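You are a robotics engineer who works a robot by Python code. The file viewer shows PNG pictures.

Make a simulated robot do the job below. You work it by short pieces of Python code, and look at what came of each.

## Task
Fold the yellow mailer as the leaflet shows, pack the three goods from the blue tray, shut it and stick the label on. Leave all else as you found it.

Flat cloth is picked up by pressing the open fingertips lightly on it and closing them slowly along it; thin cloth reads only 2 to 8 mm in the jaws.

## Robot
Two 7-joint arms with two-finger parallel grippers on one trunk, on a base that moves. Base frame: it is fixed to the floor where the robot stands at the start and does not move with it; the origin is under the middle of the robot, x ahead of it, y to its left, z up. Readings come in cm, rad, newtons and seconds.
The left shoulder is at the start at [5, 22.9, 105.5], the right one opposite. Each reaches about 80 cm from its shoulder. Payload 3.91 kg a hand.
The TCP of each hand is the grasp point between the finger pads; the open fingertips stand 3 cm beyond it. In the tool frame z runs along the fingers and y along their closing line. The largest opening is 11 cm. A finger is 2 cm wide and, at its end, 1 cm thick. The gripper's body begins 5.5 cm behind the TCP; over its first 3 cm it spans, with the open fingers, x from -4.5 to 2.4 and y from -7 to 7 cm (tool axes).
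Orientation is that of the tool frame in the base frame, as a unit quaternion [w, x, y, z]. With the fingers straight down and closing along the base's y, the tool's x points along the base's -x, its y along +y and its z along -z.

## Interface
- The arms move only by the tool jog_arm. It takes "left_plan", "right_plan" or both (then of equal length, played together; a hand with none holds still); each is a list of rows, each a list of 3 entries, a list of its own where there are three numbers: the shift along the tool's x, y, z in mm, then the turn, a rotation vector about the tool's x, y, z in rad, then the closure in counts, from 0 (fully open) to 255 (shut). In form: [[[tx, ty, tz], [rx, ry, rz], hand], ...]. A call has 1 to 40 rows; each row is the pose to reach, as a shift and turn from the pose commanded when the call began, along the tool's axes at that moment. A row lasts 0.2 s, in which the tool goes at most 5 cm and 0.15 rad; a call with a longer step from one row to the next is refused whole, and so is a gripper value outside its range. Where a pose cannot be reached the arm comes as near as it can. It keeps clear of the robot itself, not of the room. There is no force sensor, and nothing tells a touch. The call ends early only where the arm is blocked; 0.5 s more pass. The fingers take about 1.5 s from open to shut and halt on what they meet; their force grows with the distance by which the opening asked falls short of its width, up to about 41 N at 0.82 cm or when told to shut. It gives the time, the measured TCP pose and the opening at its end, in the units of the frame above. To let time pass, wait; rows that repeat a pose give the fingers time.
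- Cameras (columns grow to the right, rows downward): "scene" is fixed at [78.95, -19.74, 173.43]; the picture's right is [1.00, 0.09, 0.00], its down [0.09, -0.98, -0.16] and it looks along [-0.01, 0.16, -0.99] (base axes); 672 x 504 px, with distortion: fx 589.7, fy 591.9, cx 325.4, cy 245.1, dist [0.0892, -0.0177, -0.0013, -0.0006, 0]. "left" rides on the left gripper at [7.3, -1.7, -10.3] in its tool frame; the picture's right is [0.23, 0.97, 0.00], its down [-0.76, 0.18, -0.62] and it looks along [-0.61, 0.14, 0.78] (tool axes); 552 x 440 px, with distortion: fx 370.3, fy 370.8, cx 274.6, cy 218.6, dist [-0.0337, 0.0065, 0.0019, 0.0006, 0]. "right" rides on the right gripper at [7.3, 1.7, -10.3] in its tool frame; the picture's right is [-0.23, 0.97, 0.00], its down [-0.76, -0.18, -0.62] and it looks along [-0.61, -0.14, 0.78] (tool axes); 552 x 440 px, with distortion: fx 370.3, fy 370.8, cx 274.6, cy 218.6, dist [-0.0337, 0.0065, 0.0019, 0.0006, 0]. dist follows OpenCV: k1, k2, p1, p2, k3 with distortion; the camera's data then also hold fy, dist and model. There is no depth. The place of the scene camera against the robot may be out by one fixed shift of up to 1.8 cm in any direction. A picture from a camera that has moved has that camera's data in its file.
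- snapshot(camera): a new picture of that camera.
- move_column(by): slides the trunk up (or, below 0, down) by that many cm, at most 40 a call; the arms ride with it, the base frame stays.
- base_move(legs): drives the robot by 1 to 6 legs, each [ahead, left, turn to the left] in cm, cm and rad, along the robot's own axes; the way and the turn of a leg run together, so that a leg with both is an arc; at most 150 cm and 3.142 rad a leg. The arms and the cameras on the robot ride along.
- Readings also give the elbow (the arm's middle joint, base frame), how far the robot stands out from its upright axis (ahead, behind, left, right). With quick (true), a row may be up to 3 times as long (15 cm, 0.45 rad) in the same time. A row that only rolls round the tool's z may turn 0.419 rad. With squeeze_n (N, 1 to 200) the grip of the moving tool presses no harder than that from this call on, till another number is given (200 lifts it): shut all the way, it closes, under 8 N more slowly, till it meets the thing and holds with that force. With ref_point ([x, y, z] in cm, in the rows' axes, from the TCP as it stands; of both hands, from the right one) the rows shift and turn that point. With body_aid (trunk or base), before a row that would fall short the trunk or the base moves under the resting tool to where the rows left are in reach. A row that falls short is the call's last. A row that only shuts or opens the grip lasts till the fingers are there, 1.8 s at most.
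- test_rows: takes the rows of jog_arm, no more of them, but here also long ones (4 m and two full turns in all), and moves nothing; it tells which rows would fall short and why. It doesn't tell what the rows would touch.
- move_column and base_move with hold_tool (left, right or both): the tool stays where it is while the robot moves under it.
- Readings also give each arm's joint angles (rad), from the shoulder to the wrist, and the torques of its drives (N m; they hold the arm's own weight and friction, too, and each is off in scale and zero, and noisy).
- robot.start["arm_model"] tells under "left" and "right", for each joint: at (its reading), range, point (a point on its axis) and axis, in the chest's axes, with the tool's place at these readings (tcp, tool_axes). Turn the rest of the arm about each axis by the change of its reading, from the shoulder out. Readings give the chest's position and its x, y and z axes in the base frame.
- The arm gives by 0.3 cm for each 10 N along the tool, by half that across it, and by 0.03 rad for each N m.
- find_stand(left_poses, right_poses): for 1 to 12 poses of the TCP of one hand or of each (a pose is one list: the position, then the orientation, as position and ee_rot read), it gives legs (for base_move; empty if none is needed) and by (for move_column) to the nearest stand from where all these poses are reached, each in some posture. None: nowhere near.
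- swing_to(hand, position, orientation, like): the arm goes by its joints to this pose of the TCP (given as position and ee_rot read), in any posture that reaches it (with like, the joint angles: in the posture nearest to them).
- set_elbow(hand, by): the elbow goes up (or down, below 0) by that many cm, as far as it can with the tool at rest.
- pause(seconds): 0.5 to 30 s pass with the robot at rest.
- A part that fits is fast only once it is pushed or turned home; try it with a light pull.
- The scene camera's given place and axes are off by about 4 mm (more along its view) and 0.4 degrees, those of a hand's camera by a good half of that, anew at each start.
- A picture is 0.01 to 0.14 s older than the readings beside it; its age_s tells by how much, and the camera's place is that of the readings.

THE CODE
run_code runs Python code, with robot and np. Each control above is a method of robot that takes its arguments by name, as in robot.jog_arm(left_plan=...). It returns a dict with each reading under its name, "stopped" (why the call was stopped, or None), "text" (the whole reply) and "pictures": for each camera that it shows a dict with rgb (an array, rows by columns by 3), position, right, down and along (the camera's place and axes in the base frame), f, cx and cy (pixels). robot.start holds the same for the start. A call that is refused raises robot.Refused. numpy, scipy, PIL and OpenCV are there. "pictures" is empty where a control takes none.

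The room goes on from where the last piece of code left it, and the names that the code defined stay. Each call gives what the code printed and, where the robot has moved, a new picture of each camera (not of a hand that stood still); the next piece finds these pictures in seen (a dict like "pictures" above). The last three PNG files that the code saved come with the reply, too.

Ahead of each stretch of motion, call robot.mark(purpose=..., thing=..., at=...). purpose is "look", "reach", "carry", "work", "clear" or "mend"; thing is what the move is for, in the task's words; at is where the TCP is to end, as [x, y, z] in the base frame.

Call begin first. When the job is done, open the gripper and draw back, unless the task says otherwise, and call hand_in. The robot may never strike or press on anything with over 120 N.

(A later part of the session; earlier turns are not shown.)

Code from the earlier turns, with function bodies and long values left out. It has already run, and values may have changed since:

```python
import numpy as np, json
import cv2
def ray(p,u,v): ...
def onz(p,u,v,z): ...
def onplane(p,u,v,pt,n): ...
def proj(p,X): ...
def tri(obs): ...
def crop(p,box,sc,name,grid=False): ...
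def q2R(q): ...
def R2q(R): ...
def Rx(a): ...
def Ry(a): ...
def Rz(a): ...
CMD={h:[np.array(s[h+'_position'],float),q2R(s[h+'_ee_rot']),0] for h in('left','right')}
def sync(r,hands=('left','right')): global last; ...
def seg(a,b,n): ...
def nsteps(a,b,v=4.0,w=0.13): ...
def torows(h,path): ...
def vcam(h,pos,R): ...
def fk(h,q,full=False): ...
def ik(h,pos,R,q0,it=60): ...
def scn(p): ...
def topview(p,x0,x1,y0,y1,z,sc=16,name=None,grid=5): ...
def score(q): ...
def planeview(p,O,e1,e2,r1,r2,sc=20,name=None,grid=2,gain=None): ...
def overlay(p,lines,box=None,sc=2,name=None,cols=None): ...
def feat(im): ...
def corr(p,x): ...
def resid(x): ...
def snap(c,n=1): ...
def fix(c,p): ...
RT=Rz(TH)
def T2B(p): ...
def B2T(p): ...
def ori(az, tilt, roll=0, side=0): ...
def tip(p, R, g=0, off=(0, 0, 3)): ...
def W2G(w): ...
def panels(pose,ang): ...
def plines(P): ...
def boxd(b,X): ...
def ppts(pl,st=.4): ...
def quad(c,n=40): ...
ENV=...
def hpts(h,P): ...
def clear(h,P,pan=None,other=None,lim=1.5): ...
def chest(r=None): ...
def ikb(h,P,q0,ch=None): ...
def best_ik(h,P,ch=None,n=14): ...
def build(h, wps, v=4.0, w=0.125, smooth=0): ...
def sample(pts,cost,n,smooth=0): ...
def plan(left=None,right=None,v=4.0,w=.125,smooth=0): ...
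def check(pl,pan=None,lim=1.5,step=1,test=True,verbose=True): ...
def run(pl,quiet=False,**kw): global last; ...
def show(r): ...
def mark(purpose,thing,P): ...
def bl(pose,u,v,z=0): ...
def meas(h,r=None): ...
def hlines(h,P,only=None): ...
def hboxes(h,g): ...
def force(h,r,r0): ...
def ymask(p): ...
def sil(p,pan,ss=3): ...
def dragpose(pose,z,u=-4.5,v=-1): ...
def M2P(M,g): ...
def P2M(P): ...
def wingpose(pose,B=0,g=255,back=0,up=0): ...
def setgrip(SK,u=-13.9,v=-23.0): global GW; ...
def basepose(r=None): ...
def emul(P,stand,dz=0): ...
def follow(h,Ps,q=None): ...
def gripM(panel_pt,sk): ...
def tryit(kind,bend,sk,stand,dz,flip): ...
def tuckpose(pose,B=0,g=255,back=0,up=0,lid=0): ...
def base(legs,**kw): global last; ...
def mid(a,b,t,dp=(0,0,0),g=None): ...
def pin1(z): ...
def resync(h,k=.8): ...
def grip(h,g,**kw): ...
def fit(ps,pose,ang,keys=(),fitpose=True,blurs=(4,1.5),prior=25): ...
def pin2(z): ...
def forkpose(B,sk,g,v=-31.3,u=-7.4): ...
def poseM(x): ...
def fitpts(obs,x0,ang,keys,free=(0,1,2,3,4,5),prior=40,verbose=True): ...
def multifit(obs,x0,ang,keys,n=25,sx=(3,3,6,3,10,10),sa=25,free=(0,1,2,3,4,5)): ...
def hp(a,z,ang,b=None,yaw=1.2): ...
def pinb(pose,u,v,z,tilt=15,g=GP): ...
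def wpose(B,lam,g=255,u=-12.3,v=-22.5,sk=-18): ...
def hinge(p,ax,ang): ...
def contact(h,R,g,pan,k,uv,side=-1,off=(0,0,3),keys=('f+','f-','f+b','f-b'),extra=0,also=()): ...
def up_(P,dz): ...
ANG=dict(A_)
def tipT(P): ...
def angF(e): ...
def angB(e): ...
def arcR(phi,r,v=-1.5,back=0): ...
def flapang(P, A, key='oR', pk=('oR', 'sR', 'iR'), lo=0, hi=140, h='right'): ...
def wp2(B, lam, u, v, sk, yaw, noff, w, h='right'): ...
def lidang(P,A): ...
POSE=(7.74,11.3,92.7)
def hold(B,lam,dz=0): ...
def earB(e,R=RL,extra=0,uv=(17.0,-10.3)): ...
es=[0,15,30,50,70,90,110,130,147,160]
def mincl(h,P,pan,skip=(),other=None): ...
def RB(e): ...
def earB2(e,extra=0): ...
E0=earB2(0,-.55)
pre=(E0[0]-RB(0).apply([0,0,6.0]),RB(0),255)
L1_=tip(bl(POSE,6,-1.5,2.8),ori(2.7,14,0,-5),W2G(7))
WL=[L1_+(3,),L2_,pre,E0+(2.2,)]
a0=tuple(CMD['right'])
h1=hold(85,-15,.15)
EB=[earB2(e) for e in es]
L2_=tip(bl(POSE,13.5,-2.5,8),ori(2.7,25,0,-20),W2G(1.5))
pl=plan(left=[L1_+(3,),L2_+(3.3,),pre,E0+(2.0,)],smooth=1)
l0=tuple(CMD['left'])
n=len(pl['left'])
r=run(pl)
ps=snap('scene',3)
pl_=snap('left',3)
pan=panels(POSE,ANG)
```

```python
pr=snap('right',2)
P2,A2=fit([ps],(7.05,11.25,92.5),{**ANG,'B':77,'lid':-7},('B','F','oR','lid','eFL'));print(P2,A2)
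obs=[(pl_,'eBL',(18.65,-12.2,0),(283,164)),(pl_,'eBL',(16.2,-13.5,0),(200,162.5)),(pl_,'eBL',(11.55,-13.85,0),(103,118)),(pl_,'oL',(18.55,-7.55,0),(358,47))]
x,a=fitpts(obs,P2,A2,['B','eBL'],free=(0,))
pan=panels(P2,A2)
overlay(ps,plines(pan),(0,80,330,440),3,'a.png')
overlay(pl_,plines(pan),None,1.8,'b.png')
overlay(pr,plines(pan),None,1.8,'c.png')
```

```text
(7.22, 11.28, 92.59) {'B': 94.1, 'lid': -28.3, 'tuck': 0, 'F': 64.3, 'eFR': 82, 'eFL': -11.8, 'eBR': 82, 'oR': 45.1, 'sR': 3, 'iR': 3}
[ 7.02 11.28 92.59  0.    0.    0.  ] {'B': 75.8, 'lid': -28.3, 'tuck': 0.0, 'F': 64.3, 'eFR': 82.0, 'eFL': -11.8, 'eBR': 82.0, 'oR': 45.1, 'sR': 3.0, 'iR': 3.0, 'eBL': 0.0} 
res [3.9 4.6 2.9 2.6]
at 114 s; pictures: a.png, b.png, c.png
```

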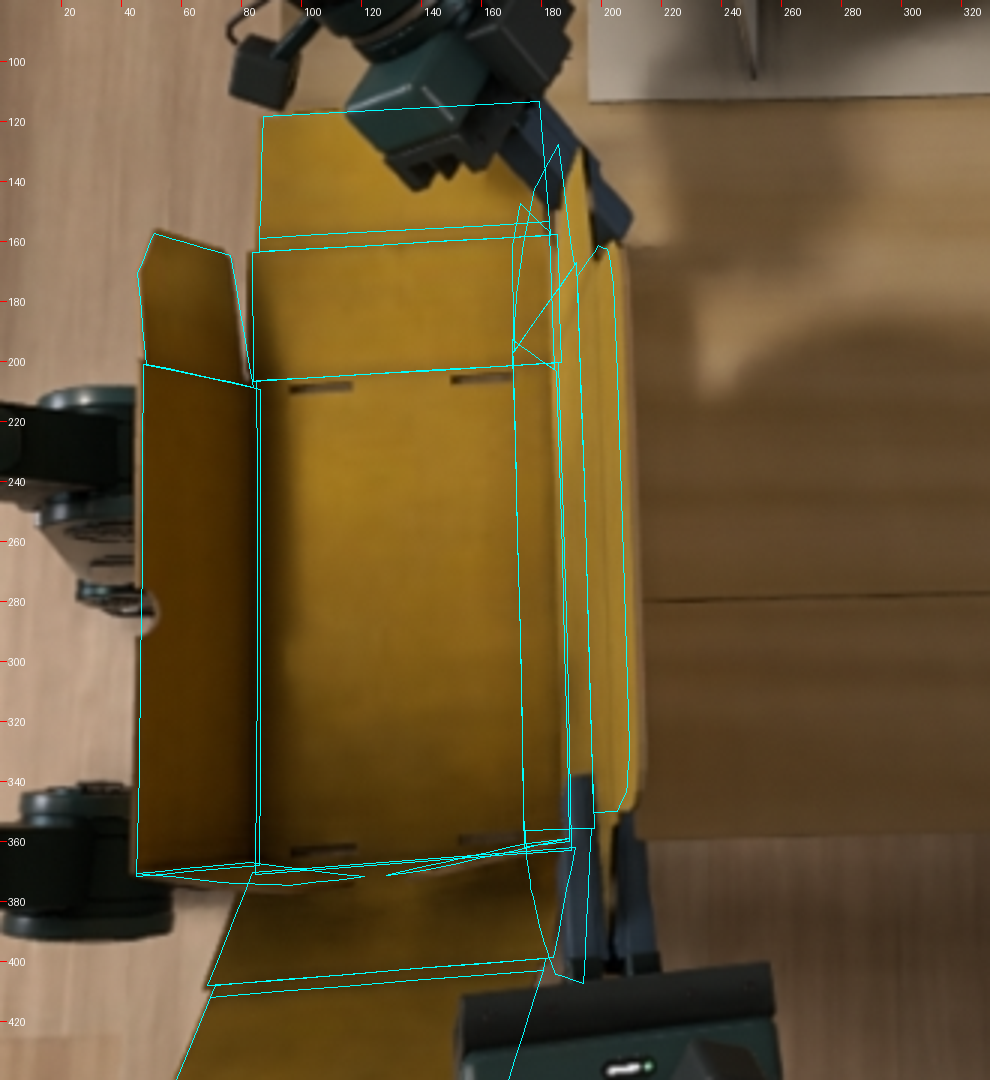

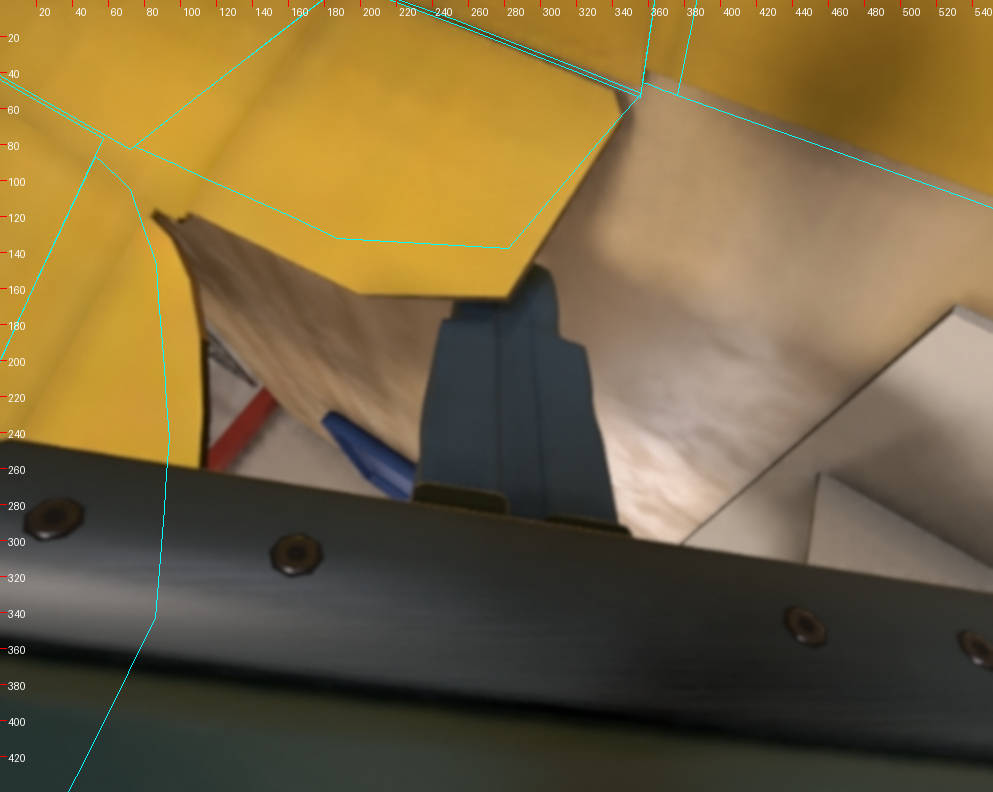

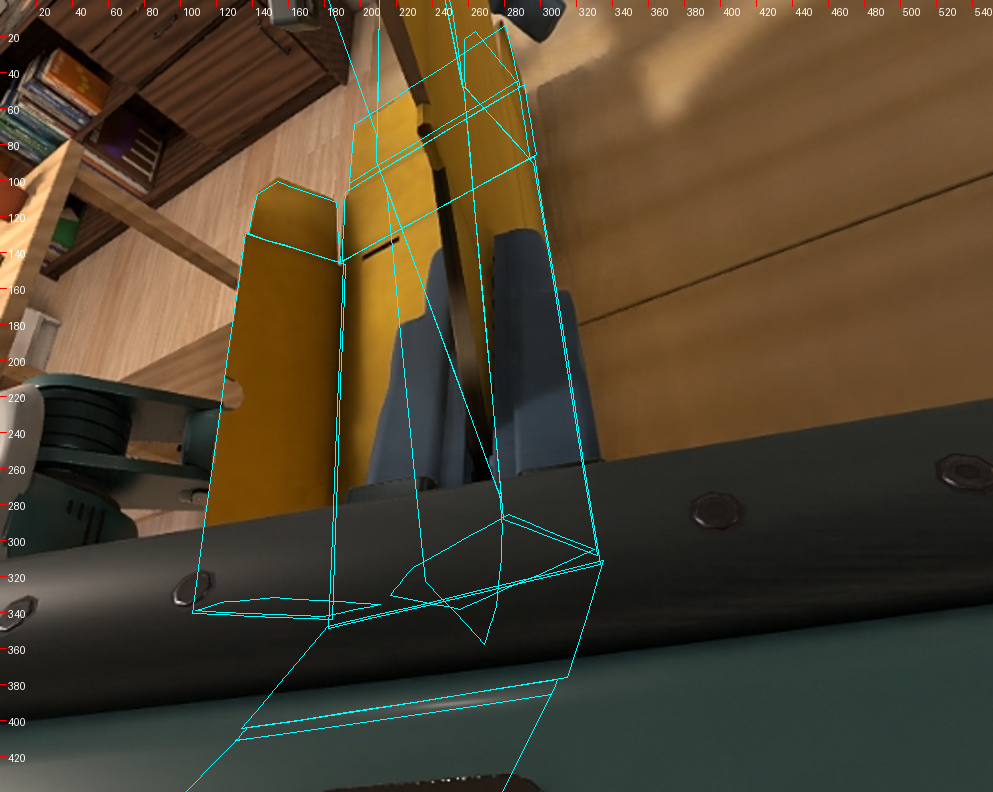

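```python
POSE=(7.05,11.28,92.55);ANG.update({'B':76,'lid':-6,'F':66,'eFL':-12})
def earB2(e,extra=0): return earB(e,RB(e),extra,(np.interp(e,[0,40],[16.9,16.7]),np.interp(e,[0,90],[-11.0,-10.5])))
es=[3,15,30,50,70,90,110,130,147,162]
EB=[earB2(e)+(1.7,) for e in es]
pl=plan(left=EB,smooth=0)
for e,P in zip(es,EB):print(e,tipT(P),clear('left',P[:3],panels(POSE,{**ANG,'eBL':e}),CMD['right'],1.0))
mark('work','left back ear of the yellow mailer',pl['left'][-1])
r=run(pl)
ps=snap('scene',3);pl_=snap('left',3)
pan=panels(POSE,{**ANG,'eBL':162})
overlay(ps,plines(pan),(0,80,330,440),3,'a.png')
overlay(pl_,plines(pan),None,1.8,'b.png')
```

```text
3 [17.7 28.8  2.6] ['f-/eBL 0.8', 'f+b/eBL 0.8', 'f-b/eBL 0.2']
15 [16.2 29.2  2.9] ['f-/eBL 0.7', 'f-b/eBL 0.3']
30 [13.9 28.8  3.3] ['f-/eBL 0.3', 'f-b/eBL 0.2']
50 [11.7 27.6  3.8] ['f-/eBL 0.3', 'f-b/eBL 0.5']
70 [10.3 26.   4. ] ['f-/eBL 0.3', 'f-b/eBL 0.7']
90 [ 9.6 24.1  4.1] ['f-/eBL 0.3', 'f-b/eBL 0.8']
110 [ 9.6 22.4  4.1] ['f-/eBL 0.3']
130 [10.1 20.7  4. ] ['f-/eBL 0.3']
147 [11.  19.4  3.8] ['f+/eBL 0.8', 'f-/eBL 0.3']
162 [12.3 18.5  3.5] ['f+/eBL 0.5', 'f-/eBL 0.3']
t 117.2 stopped None chest [2.16, -17.39, 117.57]
left tipT [12.18 18.49  3.33] errT [-0.11 -0.05 -0.18] 0.005 w 0.0 q [ 1.71  0.38 -1.97  1.66 -1.79  1.09 -1.73] tau [10.05, 0.32, 8.27, -1.17, -0.27, -0.2, -0.1]
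right tipT [19.36  2.58 14.63] errT [ 0.14 -0.15 -0.1 ] 0.0 w 0.22 q [ 1.4   0.42 -1.49  0.61 -0.45  1.52 -1.32] tau [17.7, -1.28, 4.16, 1.74, 1.06, 0.03, 0.07]
at 117 s; pictures: scene, left, a.png, b.png
```

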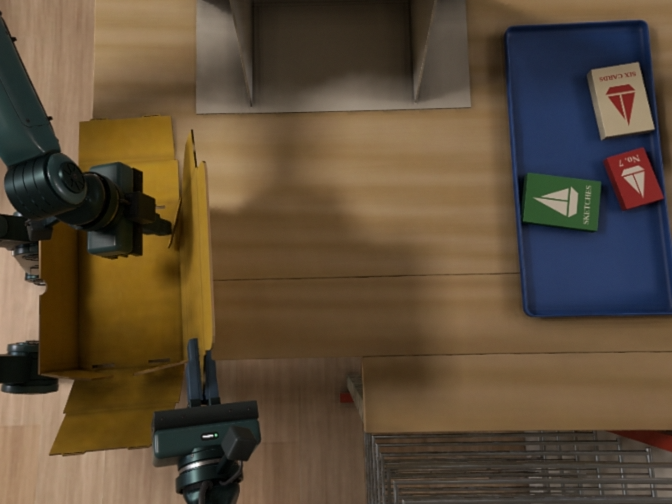

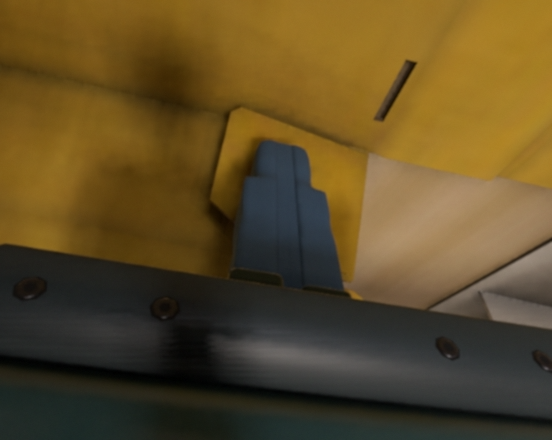

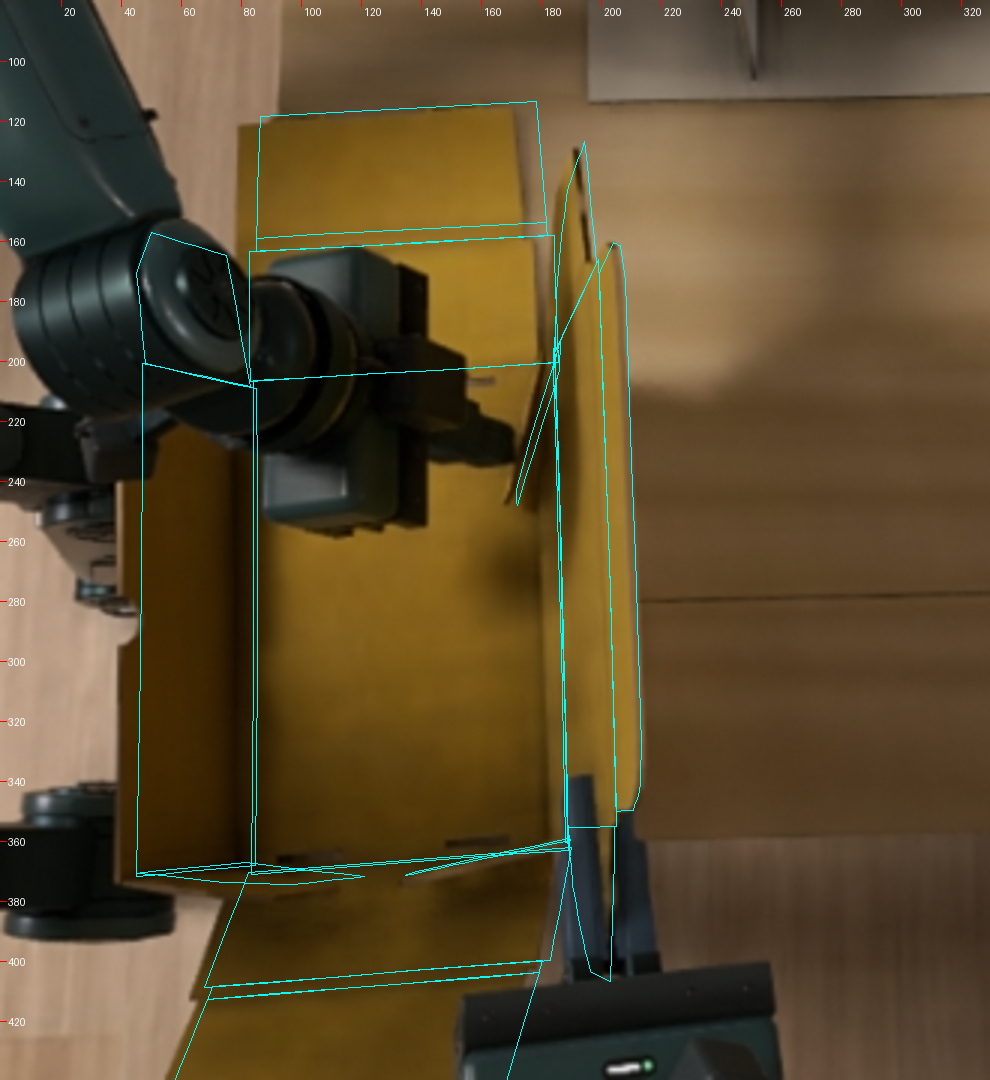

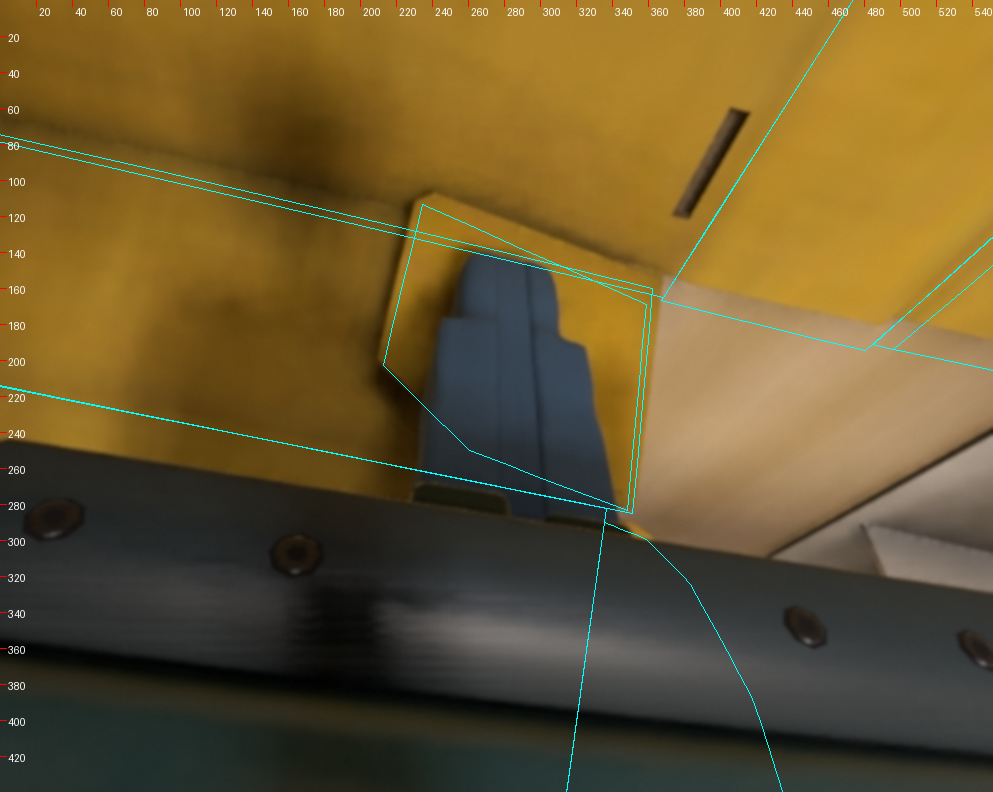

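```python
ANG.update({'B':69,'lid':1,'eBL':165})
P2,A2=fit([ps],(6.2,11.1,93.2),ANG,('F','oR'));print(P2,A2)
def RF(e): return ori(2.7,np.interp(e,[-12,60,165],[20,16,24]),0,np.interp(e,[-12,60,110,165],[-8,-12,-8,0]))
def angFL(e): return {**ANG,'eBL':80,'eFL':e,'F':np.interp(e,[-12,20,50,90,165],[66,78,78,72,62])}
def earF(e,extra=0,pose=None): return contact('left',RF(e),255,panels(pose or POSE,angFL(e)),'eFL',(16.7,10.6),extra=extra)
POSE=P2;ANG.update({'F':A2['F'],'oR':A2['oR']})
F0=earF(-12,-.8)
preF=(F0[0]-RF(-12).apply([0,0,5.0]),RF(-12),255)
X1=tip(bl(POSE,7.2,-3.2,6.5),ori(2.7,18,0,-3),255);X2=tip(bl(POSE,9.5,0,9),ori(2.7,18,0,-4),255);X3=tip(bl(POSE,14.5,9,9.3),ori(2.7,19,0,-7),255)
pl=plan(left=[X1+(2.5,),X2+(3,),X3,preF,F0+(2.5,)],smooth=1)
pan=panels(POSE,{**ANG,'eBL':80})
for i,P in enumerate(pl['left']):print(i,tipT(P),int(P[2]),clear('left',P,pan,CMD['right'],1.2))
check(pl,None,verbose=False)
esF=[-8,10,30,50,70,90,110,130,148,165]
EF=[earF(e) for e in esF]
for e,P in zip(esF,EF):print(e,tipT(P),clear('left',P,panels(POSE,angFL(e)),CMD['right'],1.2))
print([x[1:] for x in follow('left',[X1,X2,X3,preF,F0]+EF)]);print(follow('left',[X1,X2,X3,preF,F0])[-2:])
overlay(ps,plines(panels(POSE,ANG)),(0,80,330,440),3,'a.png')
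```

```text
(5.97, 10.88, 93.29) {'B': 69, 'lid': 1, 'tuck': 0, 'F': 69.6, 'eFR': 82, 'eFL': -12, 'eBR': 82, 'oR': 45.2, 'sR': 3, 'iR': 3, 'eBL': 165}
0 [10.5 18.4  5. ] 255 []
1 [ 8.6 18.7  6.6] 255 []
2 [ 6.5 19.6  8. ] 255 []
3 [ 3.8 21.1  8.8] 255 []
4 [ 0.6 22.7  9.2] 255 []
5 [-2.7 24.3  8.9] 255 []
6 [-5.7 25.7  7.7] 255 []
7 [-7.5 26.5  5.8] 255 []
8 [-7.5 26.6  3.6] 255 []
9 [-6.7 26.3  1.4] 255 []
left 7 ik err 0.053 [ 1.86  0.81 -2.11  2.48 -2.07  1.14 -1.33]
left 8 ik err 0.037 [ 1.83  0.79 -2.18  2.48 -2.19  1.12 -1.28]
left rows 10 min joint margin 0.03 end q [ 1.76  0.78 -2.21  2.47 -2.3   1.11 -1.23]
left hand would fall short: row 8, 9 (row 8: joint 4 at its end (1 is at the shoulder); short by 1.6 cm and 0.017 rad; another posture of the arm reaches the last pose; with body_aid the robot looks for a place from which the rows are in reach)
-8 [-5.5 26.7  2. ] ['f+/eFL 0.3', 'f-/eFL 0.4', 'f+b/eFL 0.5', 'f-b/eFL 0.4']
10 [-3.6 27.2  2.8] ['f+/eFL 0.4', 'f-/eFL 0.3', 'f+b/eFL 0.9', 'f-b/eFL 0.5']
30 [-1.7 27.2  3.3] ['f+/eFL 0.7', 'f-/eFL 0.3', 'f-b/eFL 0.6']
50 [-0.1 26.5  3.6] ['f+/eFL 1.0', 'f-/eFL 0.3', 'f-b/eFL 0.7']
70 [ 1.2 25.2  4.1] ['f+/eFL 1.1', 'f-/eFL 0.3', 'f-b/eFL 0.7']
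90 [ 1.8 23.3  4.5] ['f-/eFL 0.3', 'f-b/eFL 0.3']
110 [ 1.7 21.6  4.7] ['f+/eFL 1.1', 'f-/eFL 0.2', 'f-b/eFL 0.3']
130 [ 1.2 19.9  4.7] ['f+/eFL 0.9', 'f-/eFL 0.2', 'f+b/eFL 1.1', 'f-b/eFL 0.4']
148 [ 0.2 18.5  4.4] ['f+/eFL 0.7', 'f-/eFL 0.2', 'f+b/eFL 0.8', 'f-b/eFL 0.6']
165 [-1.1 17.4  3.9] ['f+/eFL 0.5', 'f-/eFL 0.3', 'f+b/eFL 0.7', 'f-b/eFL 0.7']
[(np.float64(0.08), np.float64(0.0)), (np.float64(0.09), np.float64(0.002)), (np.float64(0.11), np.float64(0.0)), (np.float64(0.09), np.float64(0.083)), (np.float64(0.14), np.float64(0.039)), (np.float64(0.06), np.float64(0.0)), (np.float64(0.12), np.float64(0.0)), (np.float64(0.1), np.float64(0.0)), (np.float64(0.09), np.float64(0.0)), (np.float64(0.06), np.float64(0.0)), (np.float64(0.09), np.float64(0.0)), (np.float64(0.08), np.float64(0.0)), (np.float64(0.1), np.float64(0.0)), (np.float64(0.1), np.float64(0.0)), (np.float64(0.09), np.float64(0.0))]
[(array([ 1.92,  0.79, -2.15,  2.48, -2.05,  1.11, -1.33]), np.float64(0.09), np.float64(0.083)), (array([ 1.8 ,  0.76, -2.25,  2.47, -2.3 ,  1.09, -1.2 ]), np.float64(0.14), np.float64(0.039))]
at 117 s; pictures: scene, a.png
```

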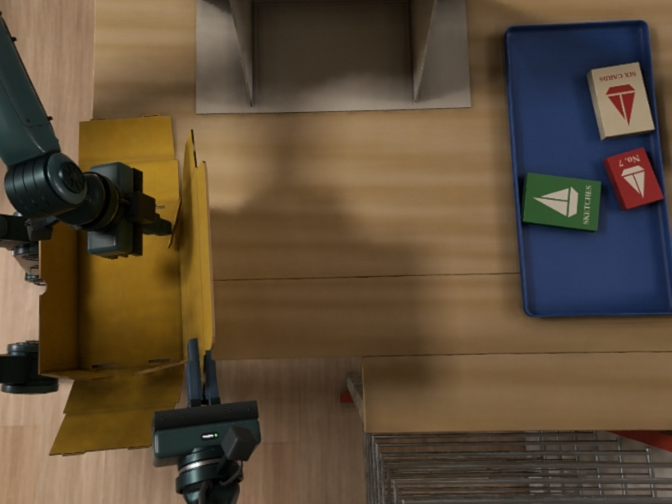

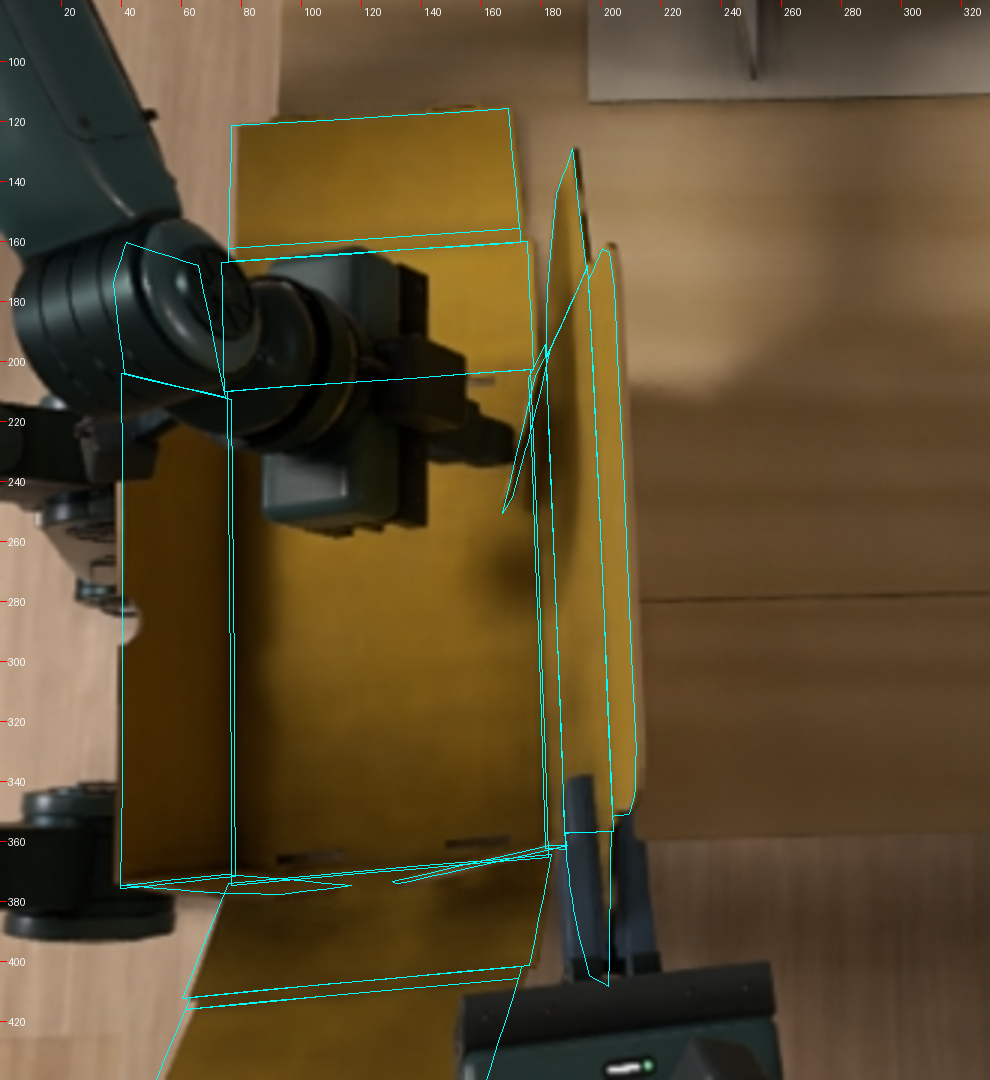

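```python
def slotfit(p,pose,which=((1,1),(1,-1),(-1,1),(-1,-1)),extra=(),ang=None,verbose=True):
    # darkest 0.35 x 3.1 bar near each expected slot, on the base plane
    obs=[];M=poseM(list(pose)+[0,0,0])
    for su,sv in which:
        im=planeview(p,M[:3,3],M[:3,0],M[:3,1],(su*11.3-1.3,su*11.3+1.3),(sv*3.95-3.2,sv*3.95+3.2),20,None,0).astype(np.float32)
        g=im[...,0]+im[...,1]-1.5*im[...,2]
        T=np.zeros((86,26),np.float32);T[12:74,9:17]=-1;T=cv2.GaussianBlur(T,(0,0),2)
        c=cv2.matchTemplate(g,T,cv2.TM_CCOEFF_NORMED);_,mx,_,loc=cv2.minMaxLoc(c)
        u=su*11.3-1.3+(loc[0]+12.5)/20;v=sv*3.95+3.2-(loc[1]+42.5)/20
        if verbose:print((su,sv),round(mx,2),round(u,2),round(v,2))
        if mx>.5:obs.append((p,'base',(su*11.3,sv*3.95,0),proj(p,(M@[u,v,0,1])[:3])[0]))
    x,a=fitpts(obs+list(extra),pose,ang or ANG,[],free=(0,1,2),verbose=False);return tuple(float(v) for v in x[:3].round(2))
P3=slotfit(ps,(6.3,11.1,93.2),((-1,1),(-1,-1)),[(ps,'iL',(25.6,6.9,0),(78.5,121.2)),(ps,'iL',(25.6,-6.9,0),(170.5,116.5))]);print(P3)
POSE=P3;ANG.update({'F':66.5,'B':70,'lid':0})
def RF(e): return ori(3,np.interp(e,[-12,30,90,165],[8,12,18,24]),0,np.interp(e,[-12,60,110,165],[-10,-13,-8,0]))
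def earF(e,extra=0,pose=None): return contact('left',RF(e),255,panels(pose or POSE,angFL(e)),'eFL',(16.7,np.interp(e,[-12,60],[11.2,10.6])),extra=extra)
F0=earF(-12,-.7)
preF=(F0[0]+RT.apply([-.6,0,5.0]),RF(-12),255)
X1=tip(bl(POSE,7.2,-3.2,6.5),ori(3,17,0,-3),255);X2=tip(bl(POSE,9.5,0,9),ori(3,15,0,-4),255);X3=tip(bl(POSE,14.5,9,9.3),ori(3,10,0,-8),255)
pl=plan(left=[X1+(2.5,),X2+(3,),X3,preF,F0+(2.5,)],smooth=1)
pan=panels(POSE,{**ANG,'eBL':80})
for i,P in enumerate(pl['left']):print(i,tipT(P),int(P[2]),clear('left',P,pan,CMD['right'],1.2))
check(pl,None,verbose=False)
EF=[earF(e) for e in esF]
for e,P in zip(esF,EF):print(e,tipT(P),clear('left',P,panels(POSE,angFL(e)),CMD['right'],1.2))
print([x[1:] for x in follow('left',[X1,X2,X3,preF,F0]+EF)])
```

```text
(-1, 1) 0.72 -11.28 4.18
(-1, -1) 0.91 -11.23 -3.83
(6.15, 11.01, 93.14)
0 [10.6 18.5  5. ] 255 []
1 [ 8.8 18.7  6.5] 255 []
2 [ 6.8 19.7  7.9] 255 []
3 [ 4.3 21.1  8.8] 255 []
4 [ 1.2 22.6  9.1] 255 []
5 [-2.  24.2  9. ] 255 []
6 [-5.  25.4  8.1] 255 []
7 [-6.8 26.2  6.3] 255 []
8 [-7.2 26.4  4.1] 255 ['f+/eFL 0.9', 'f-/eFL 1.0']
9 [-6.9 26.4  1.9] 255 ['f+/eFL 1.0', 'f-/eFL 1.0', 'f+b/eFL 1.0', 'f-b/eFL 1.0']
left rows 10 min joint margin 0.12 end q [ 1.72  0.87 -2.06  2.36 -1.93  1.06 -1.54]
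every row is in reach
-8 [-5.8 26.8  2.4] ['f+/eFL 0.3', 'f-/eFL 0.3', 'f+b/eFL 0.6', 'f-b/eFL 0.4']
10 [-3.6 27.4  3.2] ['f+/eFL 0.5', 'f-/eFL 0.3', 'f+b/eFL 1.0', 'f-b/eFL 0.6']
30 [-1.6 27.3  3.5] ['f+/eFL 0.8', 'f-/eFL 0.3', 'f-b/eFL 0.7']
50 [ 0.1 26.7  3.7] ['f+/eFL 1.0', 'f-/eFL 0.2', 'f-b/eFL 0.8']
70 [ 1.4 25.3  4.1] ['f+/eFL 1.1', 'f-/eFL 0.3', 'f-b/eFL 0.7']
90 [ 2.  23.4  4.5] ['f-/eFL 0.3', 'f-b/eFL 0.3']
110 [ 2.  21.8  4.7] ['f+/eFL 1.1', 'f-/eFL 0.2', 'f-b/eFL 0.3']
130 [ 1.4 20.1  4.7] ['f+/eFL 0.9', 'f-/eFL 0.2', 'f+b/eFL 1.1', 'f-b/eFL 0.4']
148 [ 0.4 18.6  4.4] ['f+/eFL 0.7', 'f-/eFL 0.2', 'f+b/eFL 0.8', 'f-b/eFL 0.6']
165 [-0.9 17.5  3.9] ['f+/eFL 0.5', 'f-/eFL 0.3', 'f+b/eFL 0.7', 'f-b/eFL 0.7']
[(np.float64(0.07), np.float64(0.0)), (np.float64(0.08), np.float64(0.0)), (np.float64(0.09), np.float64(0.0)), (np.float64(0.06), np.float64(0.0)), (np.float64(0.09), np.float64(0.0)), (np.float64(0.05), np.float64(0.001)), (np.float64(0.07), np.float64(0.0)), (np.float64(0.05), np.float64(0.002)), (np.float64(0.04), np.float64(0.001)), (np.float64(0.06), np.float64(0.0)), (np.float64(0.09), np.float64(0.0)), (np.float64(0.09), np.float64(0.0)), (np.float64(0.1), np.float64(0.0)), (np.float64(0.1), np.float64(0.0)), (np.float64(0.09), np.float64(0.0))]
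at 117 s; pictures: scene
```

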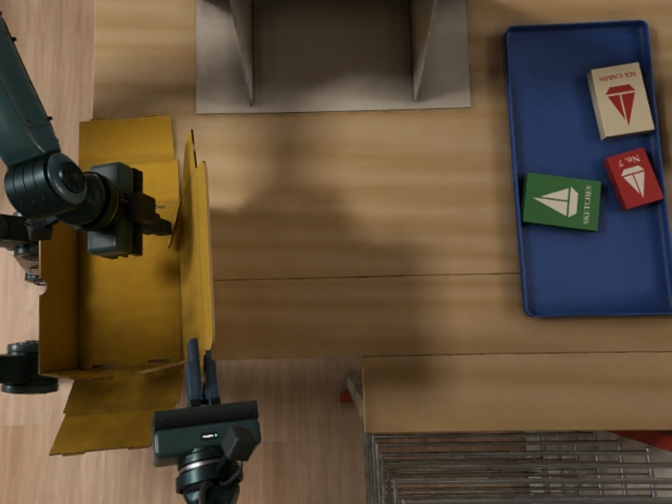

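```python
F0=earF(-12,-1.0);preF=(F0[0]+RT.apply([-.6,0,5.0]),RF(-12),255)
pl=plan(left=[X1+(2.5,),X2+(3,),X3,preF,F0+(2.5,)],smooth=1)
mark('reach','left front ear of the yellow mailer',pl['left'][-1])
r=run(pl)
ps=snap('scene',3);pl_=snap('left',3)
ANG['eBL']=80
P3=slotfit(ps,POSE);print(P3)
pan=panels(P3,ANG)
overlay(ps,plines(pan),(0,80,330,440),3,'a.png')
overlay(pl_,plines(pan),None,1.8,'b.png')
```

```text
t 119.6 stopped None chest [2.29, -17.22, 117.59]
left tipT [-7.41 26.16  1.63] errT [-0.22 -0.14 -0.12] 0.005 w 0.0 q [ 1.71  0.86 -2.06  2.37 -1.95  1.07 -1.51] tau [7.48, 0.3, 6.39, 1.15, -0.04, 0.02, 0.03]
right tipT [19.35  2.58 14.61] errT [ 0.13 -0.15 -0.13] 0.003 w 0.22 q [ 1.39  0.42 -1.49  0.61 -0.45  1.52 -1.32] tau [18.45, -0.73, 3.88, 1.39, 0.9, 0.0, 0.07]
(1, 1) 0.92 11.53 3.98
(1, -1) 0.73 11.57 -4.03
(-1, 1) 0.72 -11.03 3.98
(-1, -1) 0.87 -11.03 -3.92
(6.13, 11.27, 93.05)
at 120 s; pictures: scene, left, a.png, b.png
```

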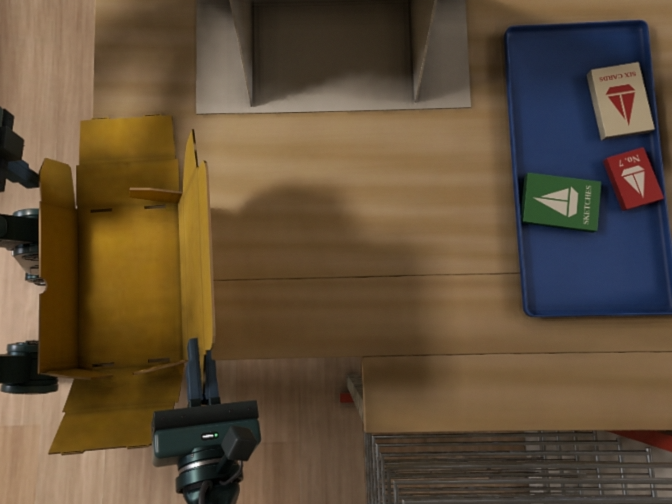

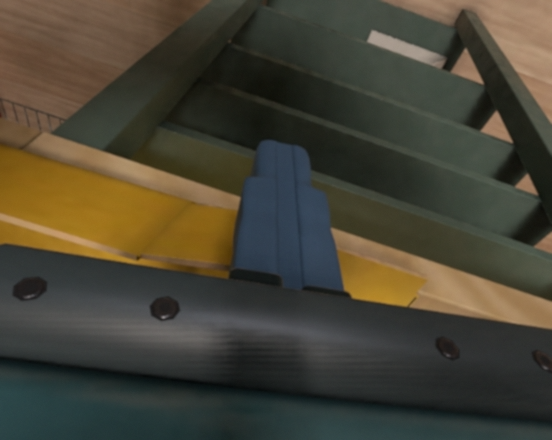

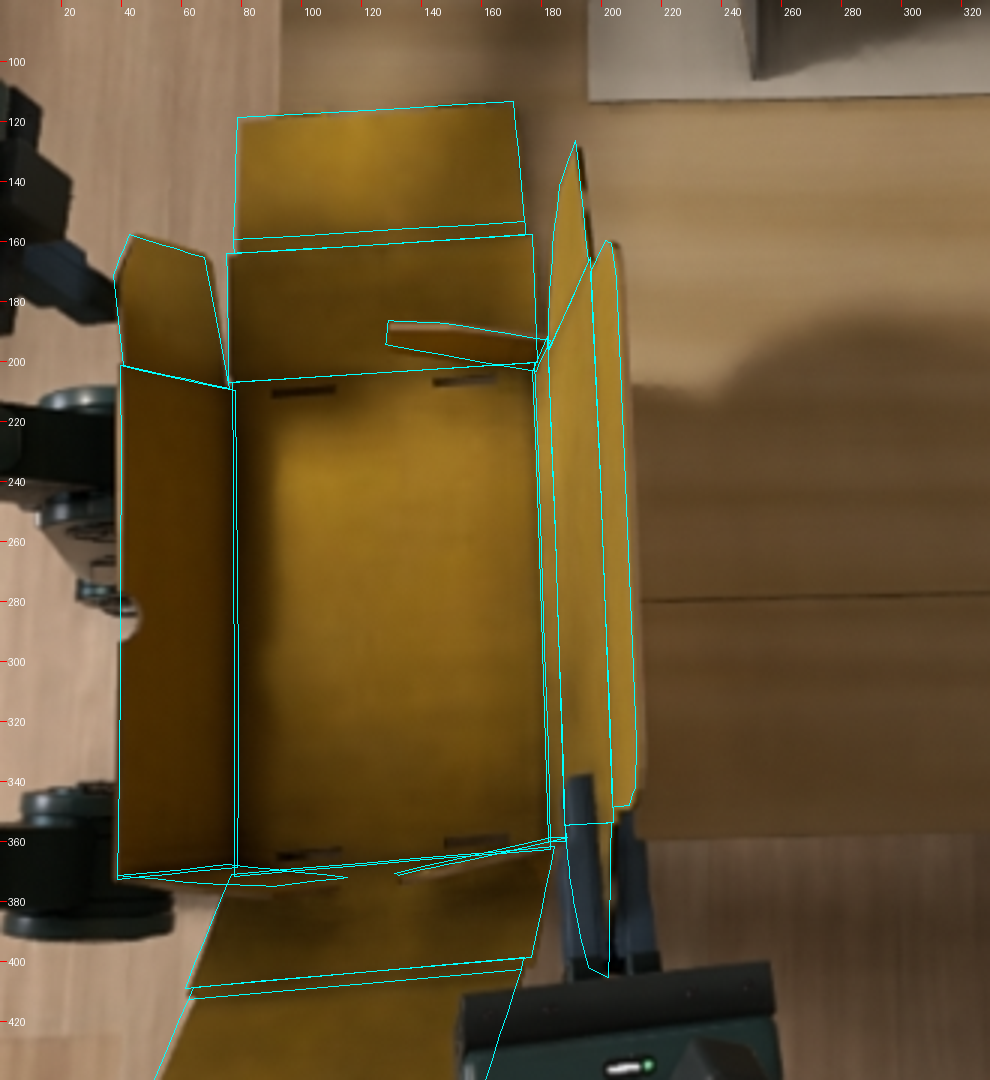

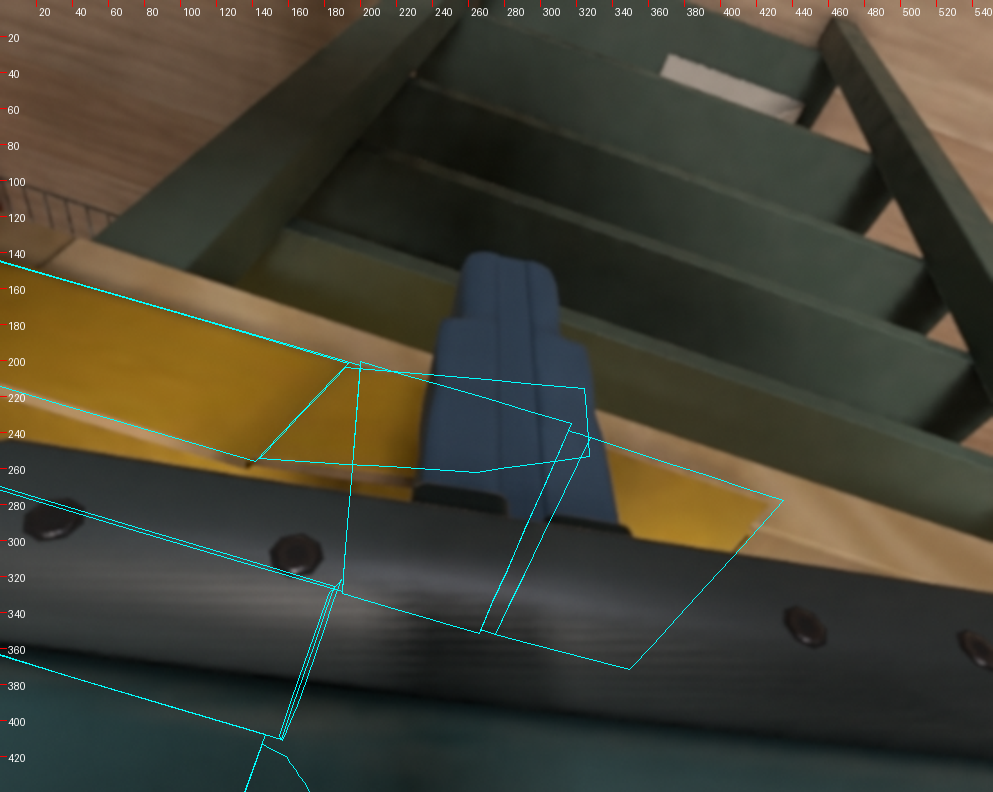

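```python
POSE=(6.13,11.1,93.05);ANG['eBL']=82
def poseF(e): return (POSE[0]+np.interp(e,[-12,20,70,110,165],[0,.5,.5,.2,-.2]),POSE[1],POSE[2])
EF=[earF(e,0,poseF(e))+(1.7,) for e in esF]
pl=plan(left=EF)
print(len(pl['left']),tipT(pl['left'][-1]))
mark('work','left front ear of the yellow mailer',pl['left'][-1])
r=run(pl)
ps=snap('scene',3);pl_=snap('left',3)
P3=slotfit(ps,POSE,((1,-1),(-1,1),(-1,-1)));print(P3)
pan=panels(P3,angFL(165))
overlay(ps,plines(pan),(0,80,330,440),3,'a.png')
overlay(pl_,plines(pan),None,1.8,'b.png')
```

```text
12 [-1.1 17.6  3.9]
t 122.4 stopped None chest [2.3, -17.34, 117.42]
left tipT [-1.08 17.69  3.66] errT [-0.01  0.05 -0.22] 0.003 w 0.0 q [ 1.74  0.36 -1.99  2.17 -2.07  1.33 -1.16] tau [7.74, 0.54, 6.83, 0.04, -0.37, 0.12, -0.03]
right tipT [19.29  2.59 14.61] errT [ 0.09 -0.14 -0.12] 0.007 w 0.22 q [ 1.4   0.42 -1.49  0.6  -0.45  1.53 -1.31] tau [18.73, -0.41, 4.23, 1.49, 1.1, -0.26, 0.12]
(1, -1) 0.69 11.28 -3.62
(-1, 1) 0.76 -11.43 4.03
(-1, -1) 0.89 -11.28 -3.92
(5.94, 11.03, 93.78)
at 122 s; pictures: scene, left, a.png, b.png
```

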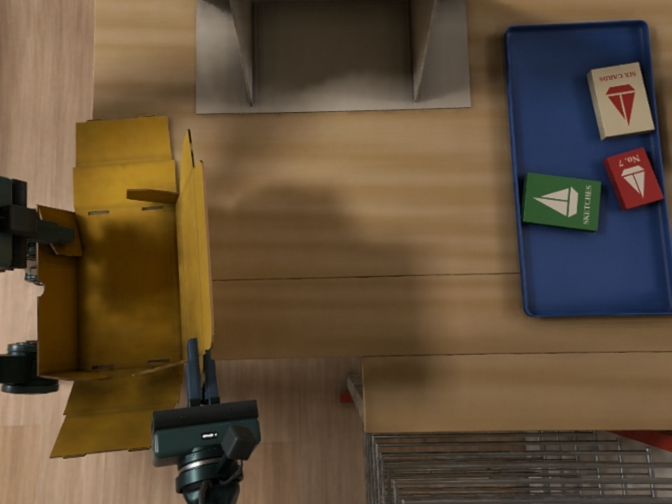

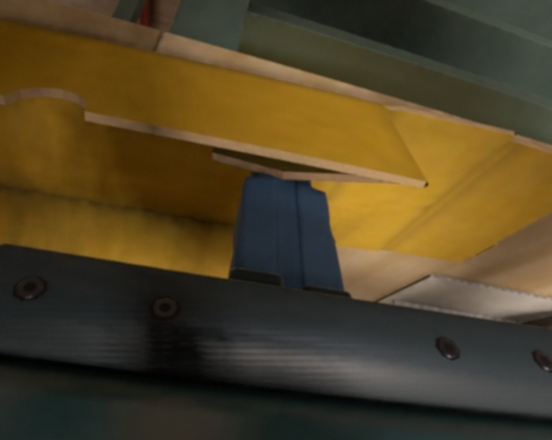

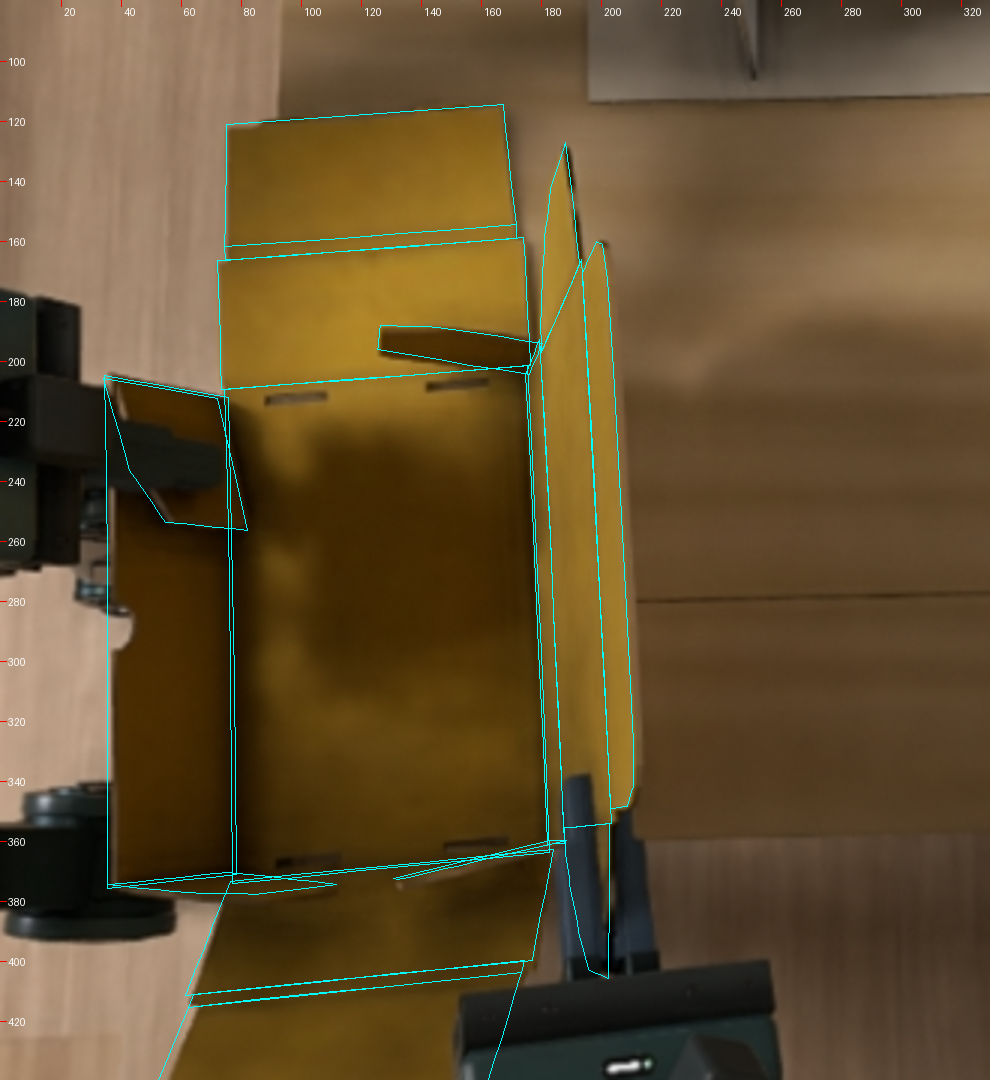

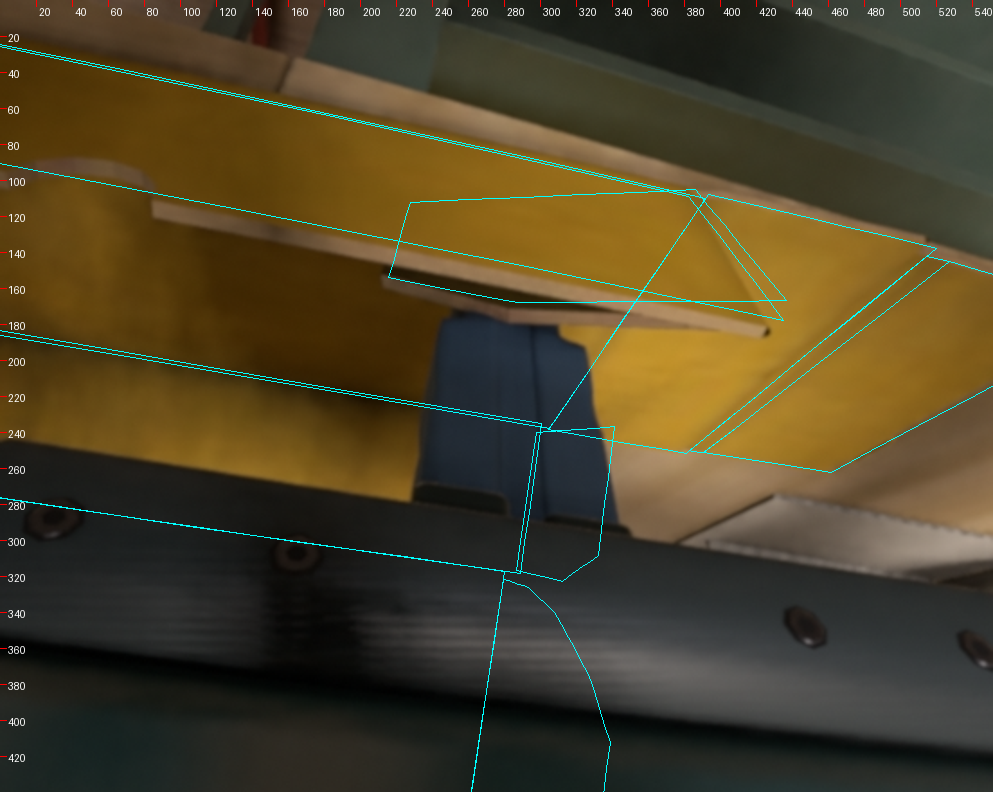

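```python
POSE=(6.05,11.05,93.3);ANG.update({'B':69,'lid':1,'eFL':83,'eBL':82,'F':66})
M0=poseM(list(POSE)+[0,0,0])
def tiltM(t):
    Y=np.eye(4);Rr=Ry(-t).as_matrix();p=np.array([-11.2,0,-.3]);Y[:3,:3]=Rr;Y[:3,3]=p-Rr@p;return M0@Y@np.linalg.inv(M0)
H0=tuple(CMD['right'])
def tilted(P,t): return M2P(tiltM(t)@P2M(P),P[2])
TL=9
panT=panels(tiltM(TL)@M0,{**ANG,'oL':-8})
print('flap tip',B2T((panT['iL'][0]@[25.6,0,0,1])[:3]).round(1),'right hand',tipT(H0),tipT(tilted(H0,TL)))
VV=-1.5
def LP(u,z,side,w=0,tilt=8,v=None,off=None):
    R=ori(POSE[2]-90,tilt,0,side);return tip(bl(POSE,u,VV if v is None else v,z),R,W2G(w) if w>0 else 255,off or (0,0,3))
Y1=tip(bl(POSE,7.2,4.2,6.8),ori(3,20,0,-3),255);Y2=tip(bl(POSE,10,2,9.8),ori(3,16,0,-9),255);Y3=LP(18,12,-24,tilt=12,v=0.5);Y4=LP(26,10,-38,tilt=10,v=-1);Y5=LP(29.3,5.5,-45);Y6=LP(28.2,1.9,-46)
pl=plan(left=[Y1+(2.5,),Y2+(3,),Y3,Y4,Y5+(3,),Y6+(2.5,)],smooth=1);n=len(pl['left'])
tl=lambda i:TL*np.clip((i-2)/(n-6),0,1)
pl['right']=[tilted(H0,tl(i)) for i in range(n)]
for i,P in enumerate(pl['left']):print(i,tipT(P),round(tl(i),1),clear('left',P,panels(tiltM(tl(i))@M0,{**ANG,'oL':-min(8,tl(i)*2)}),pl['right'][i],1.8))
check(pl,None,verbose=False)
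```

```text
flap tip [ 4.6 36.3  3.9] right hand [19.2  2.7 14.7] [19.4  0.4 14.9]
0 [ 0.4 18.   5.6] 0.0 []
1 [ 1.7 18.7  7.3] 0.0 []
2 [ 2.8 20.4  8.9] 0.0 []
3 [ 3.6 22.9 10.2] 1.5 []
4 [ 4.1 26.  11.1] 3.0 []
5 [ 4.6 29.3 11.5] 4.5 []
6 [ 5.  32.7 11.1] 6.0 []
7 [ 5.4 35.7 10. ] 7.5 []
8 [ 5.6 38.   8.4] 9.0 []
9 [ 5.8 39.4  6.3] 9.0 []
10 [ 5.9 39.7  4.1] 9.0 []
11 [ 5.9 39.3  1.9] 9.0 ['f+/table 1.3']
left rows 12 min joint margin 0.03 end q [ 0.47  1.05 -0.53  1.62 -1.28  1.24 -2.97]
right rows 12 min joint margin 0.35 end q [ 1.34  0.4  -1.42  0.46 -0.37  1.65 -1.41]
every row is in reach
at 122 s; pictures: scene
```

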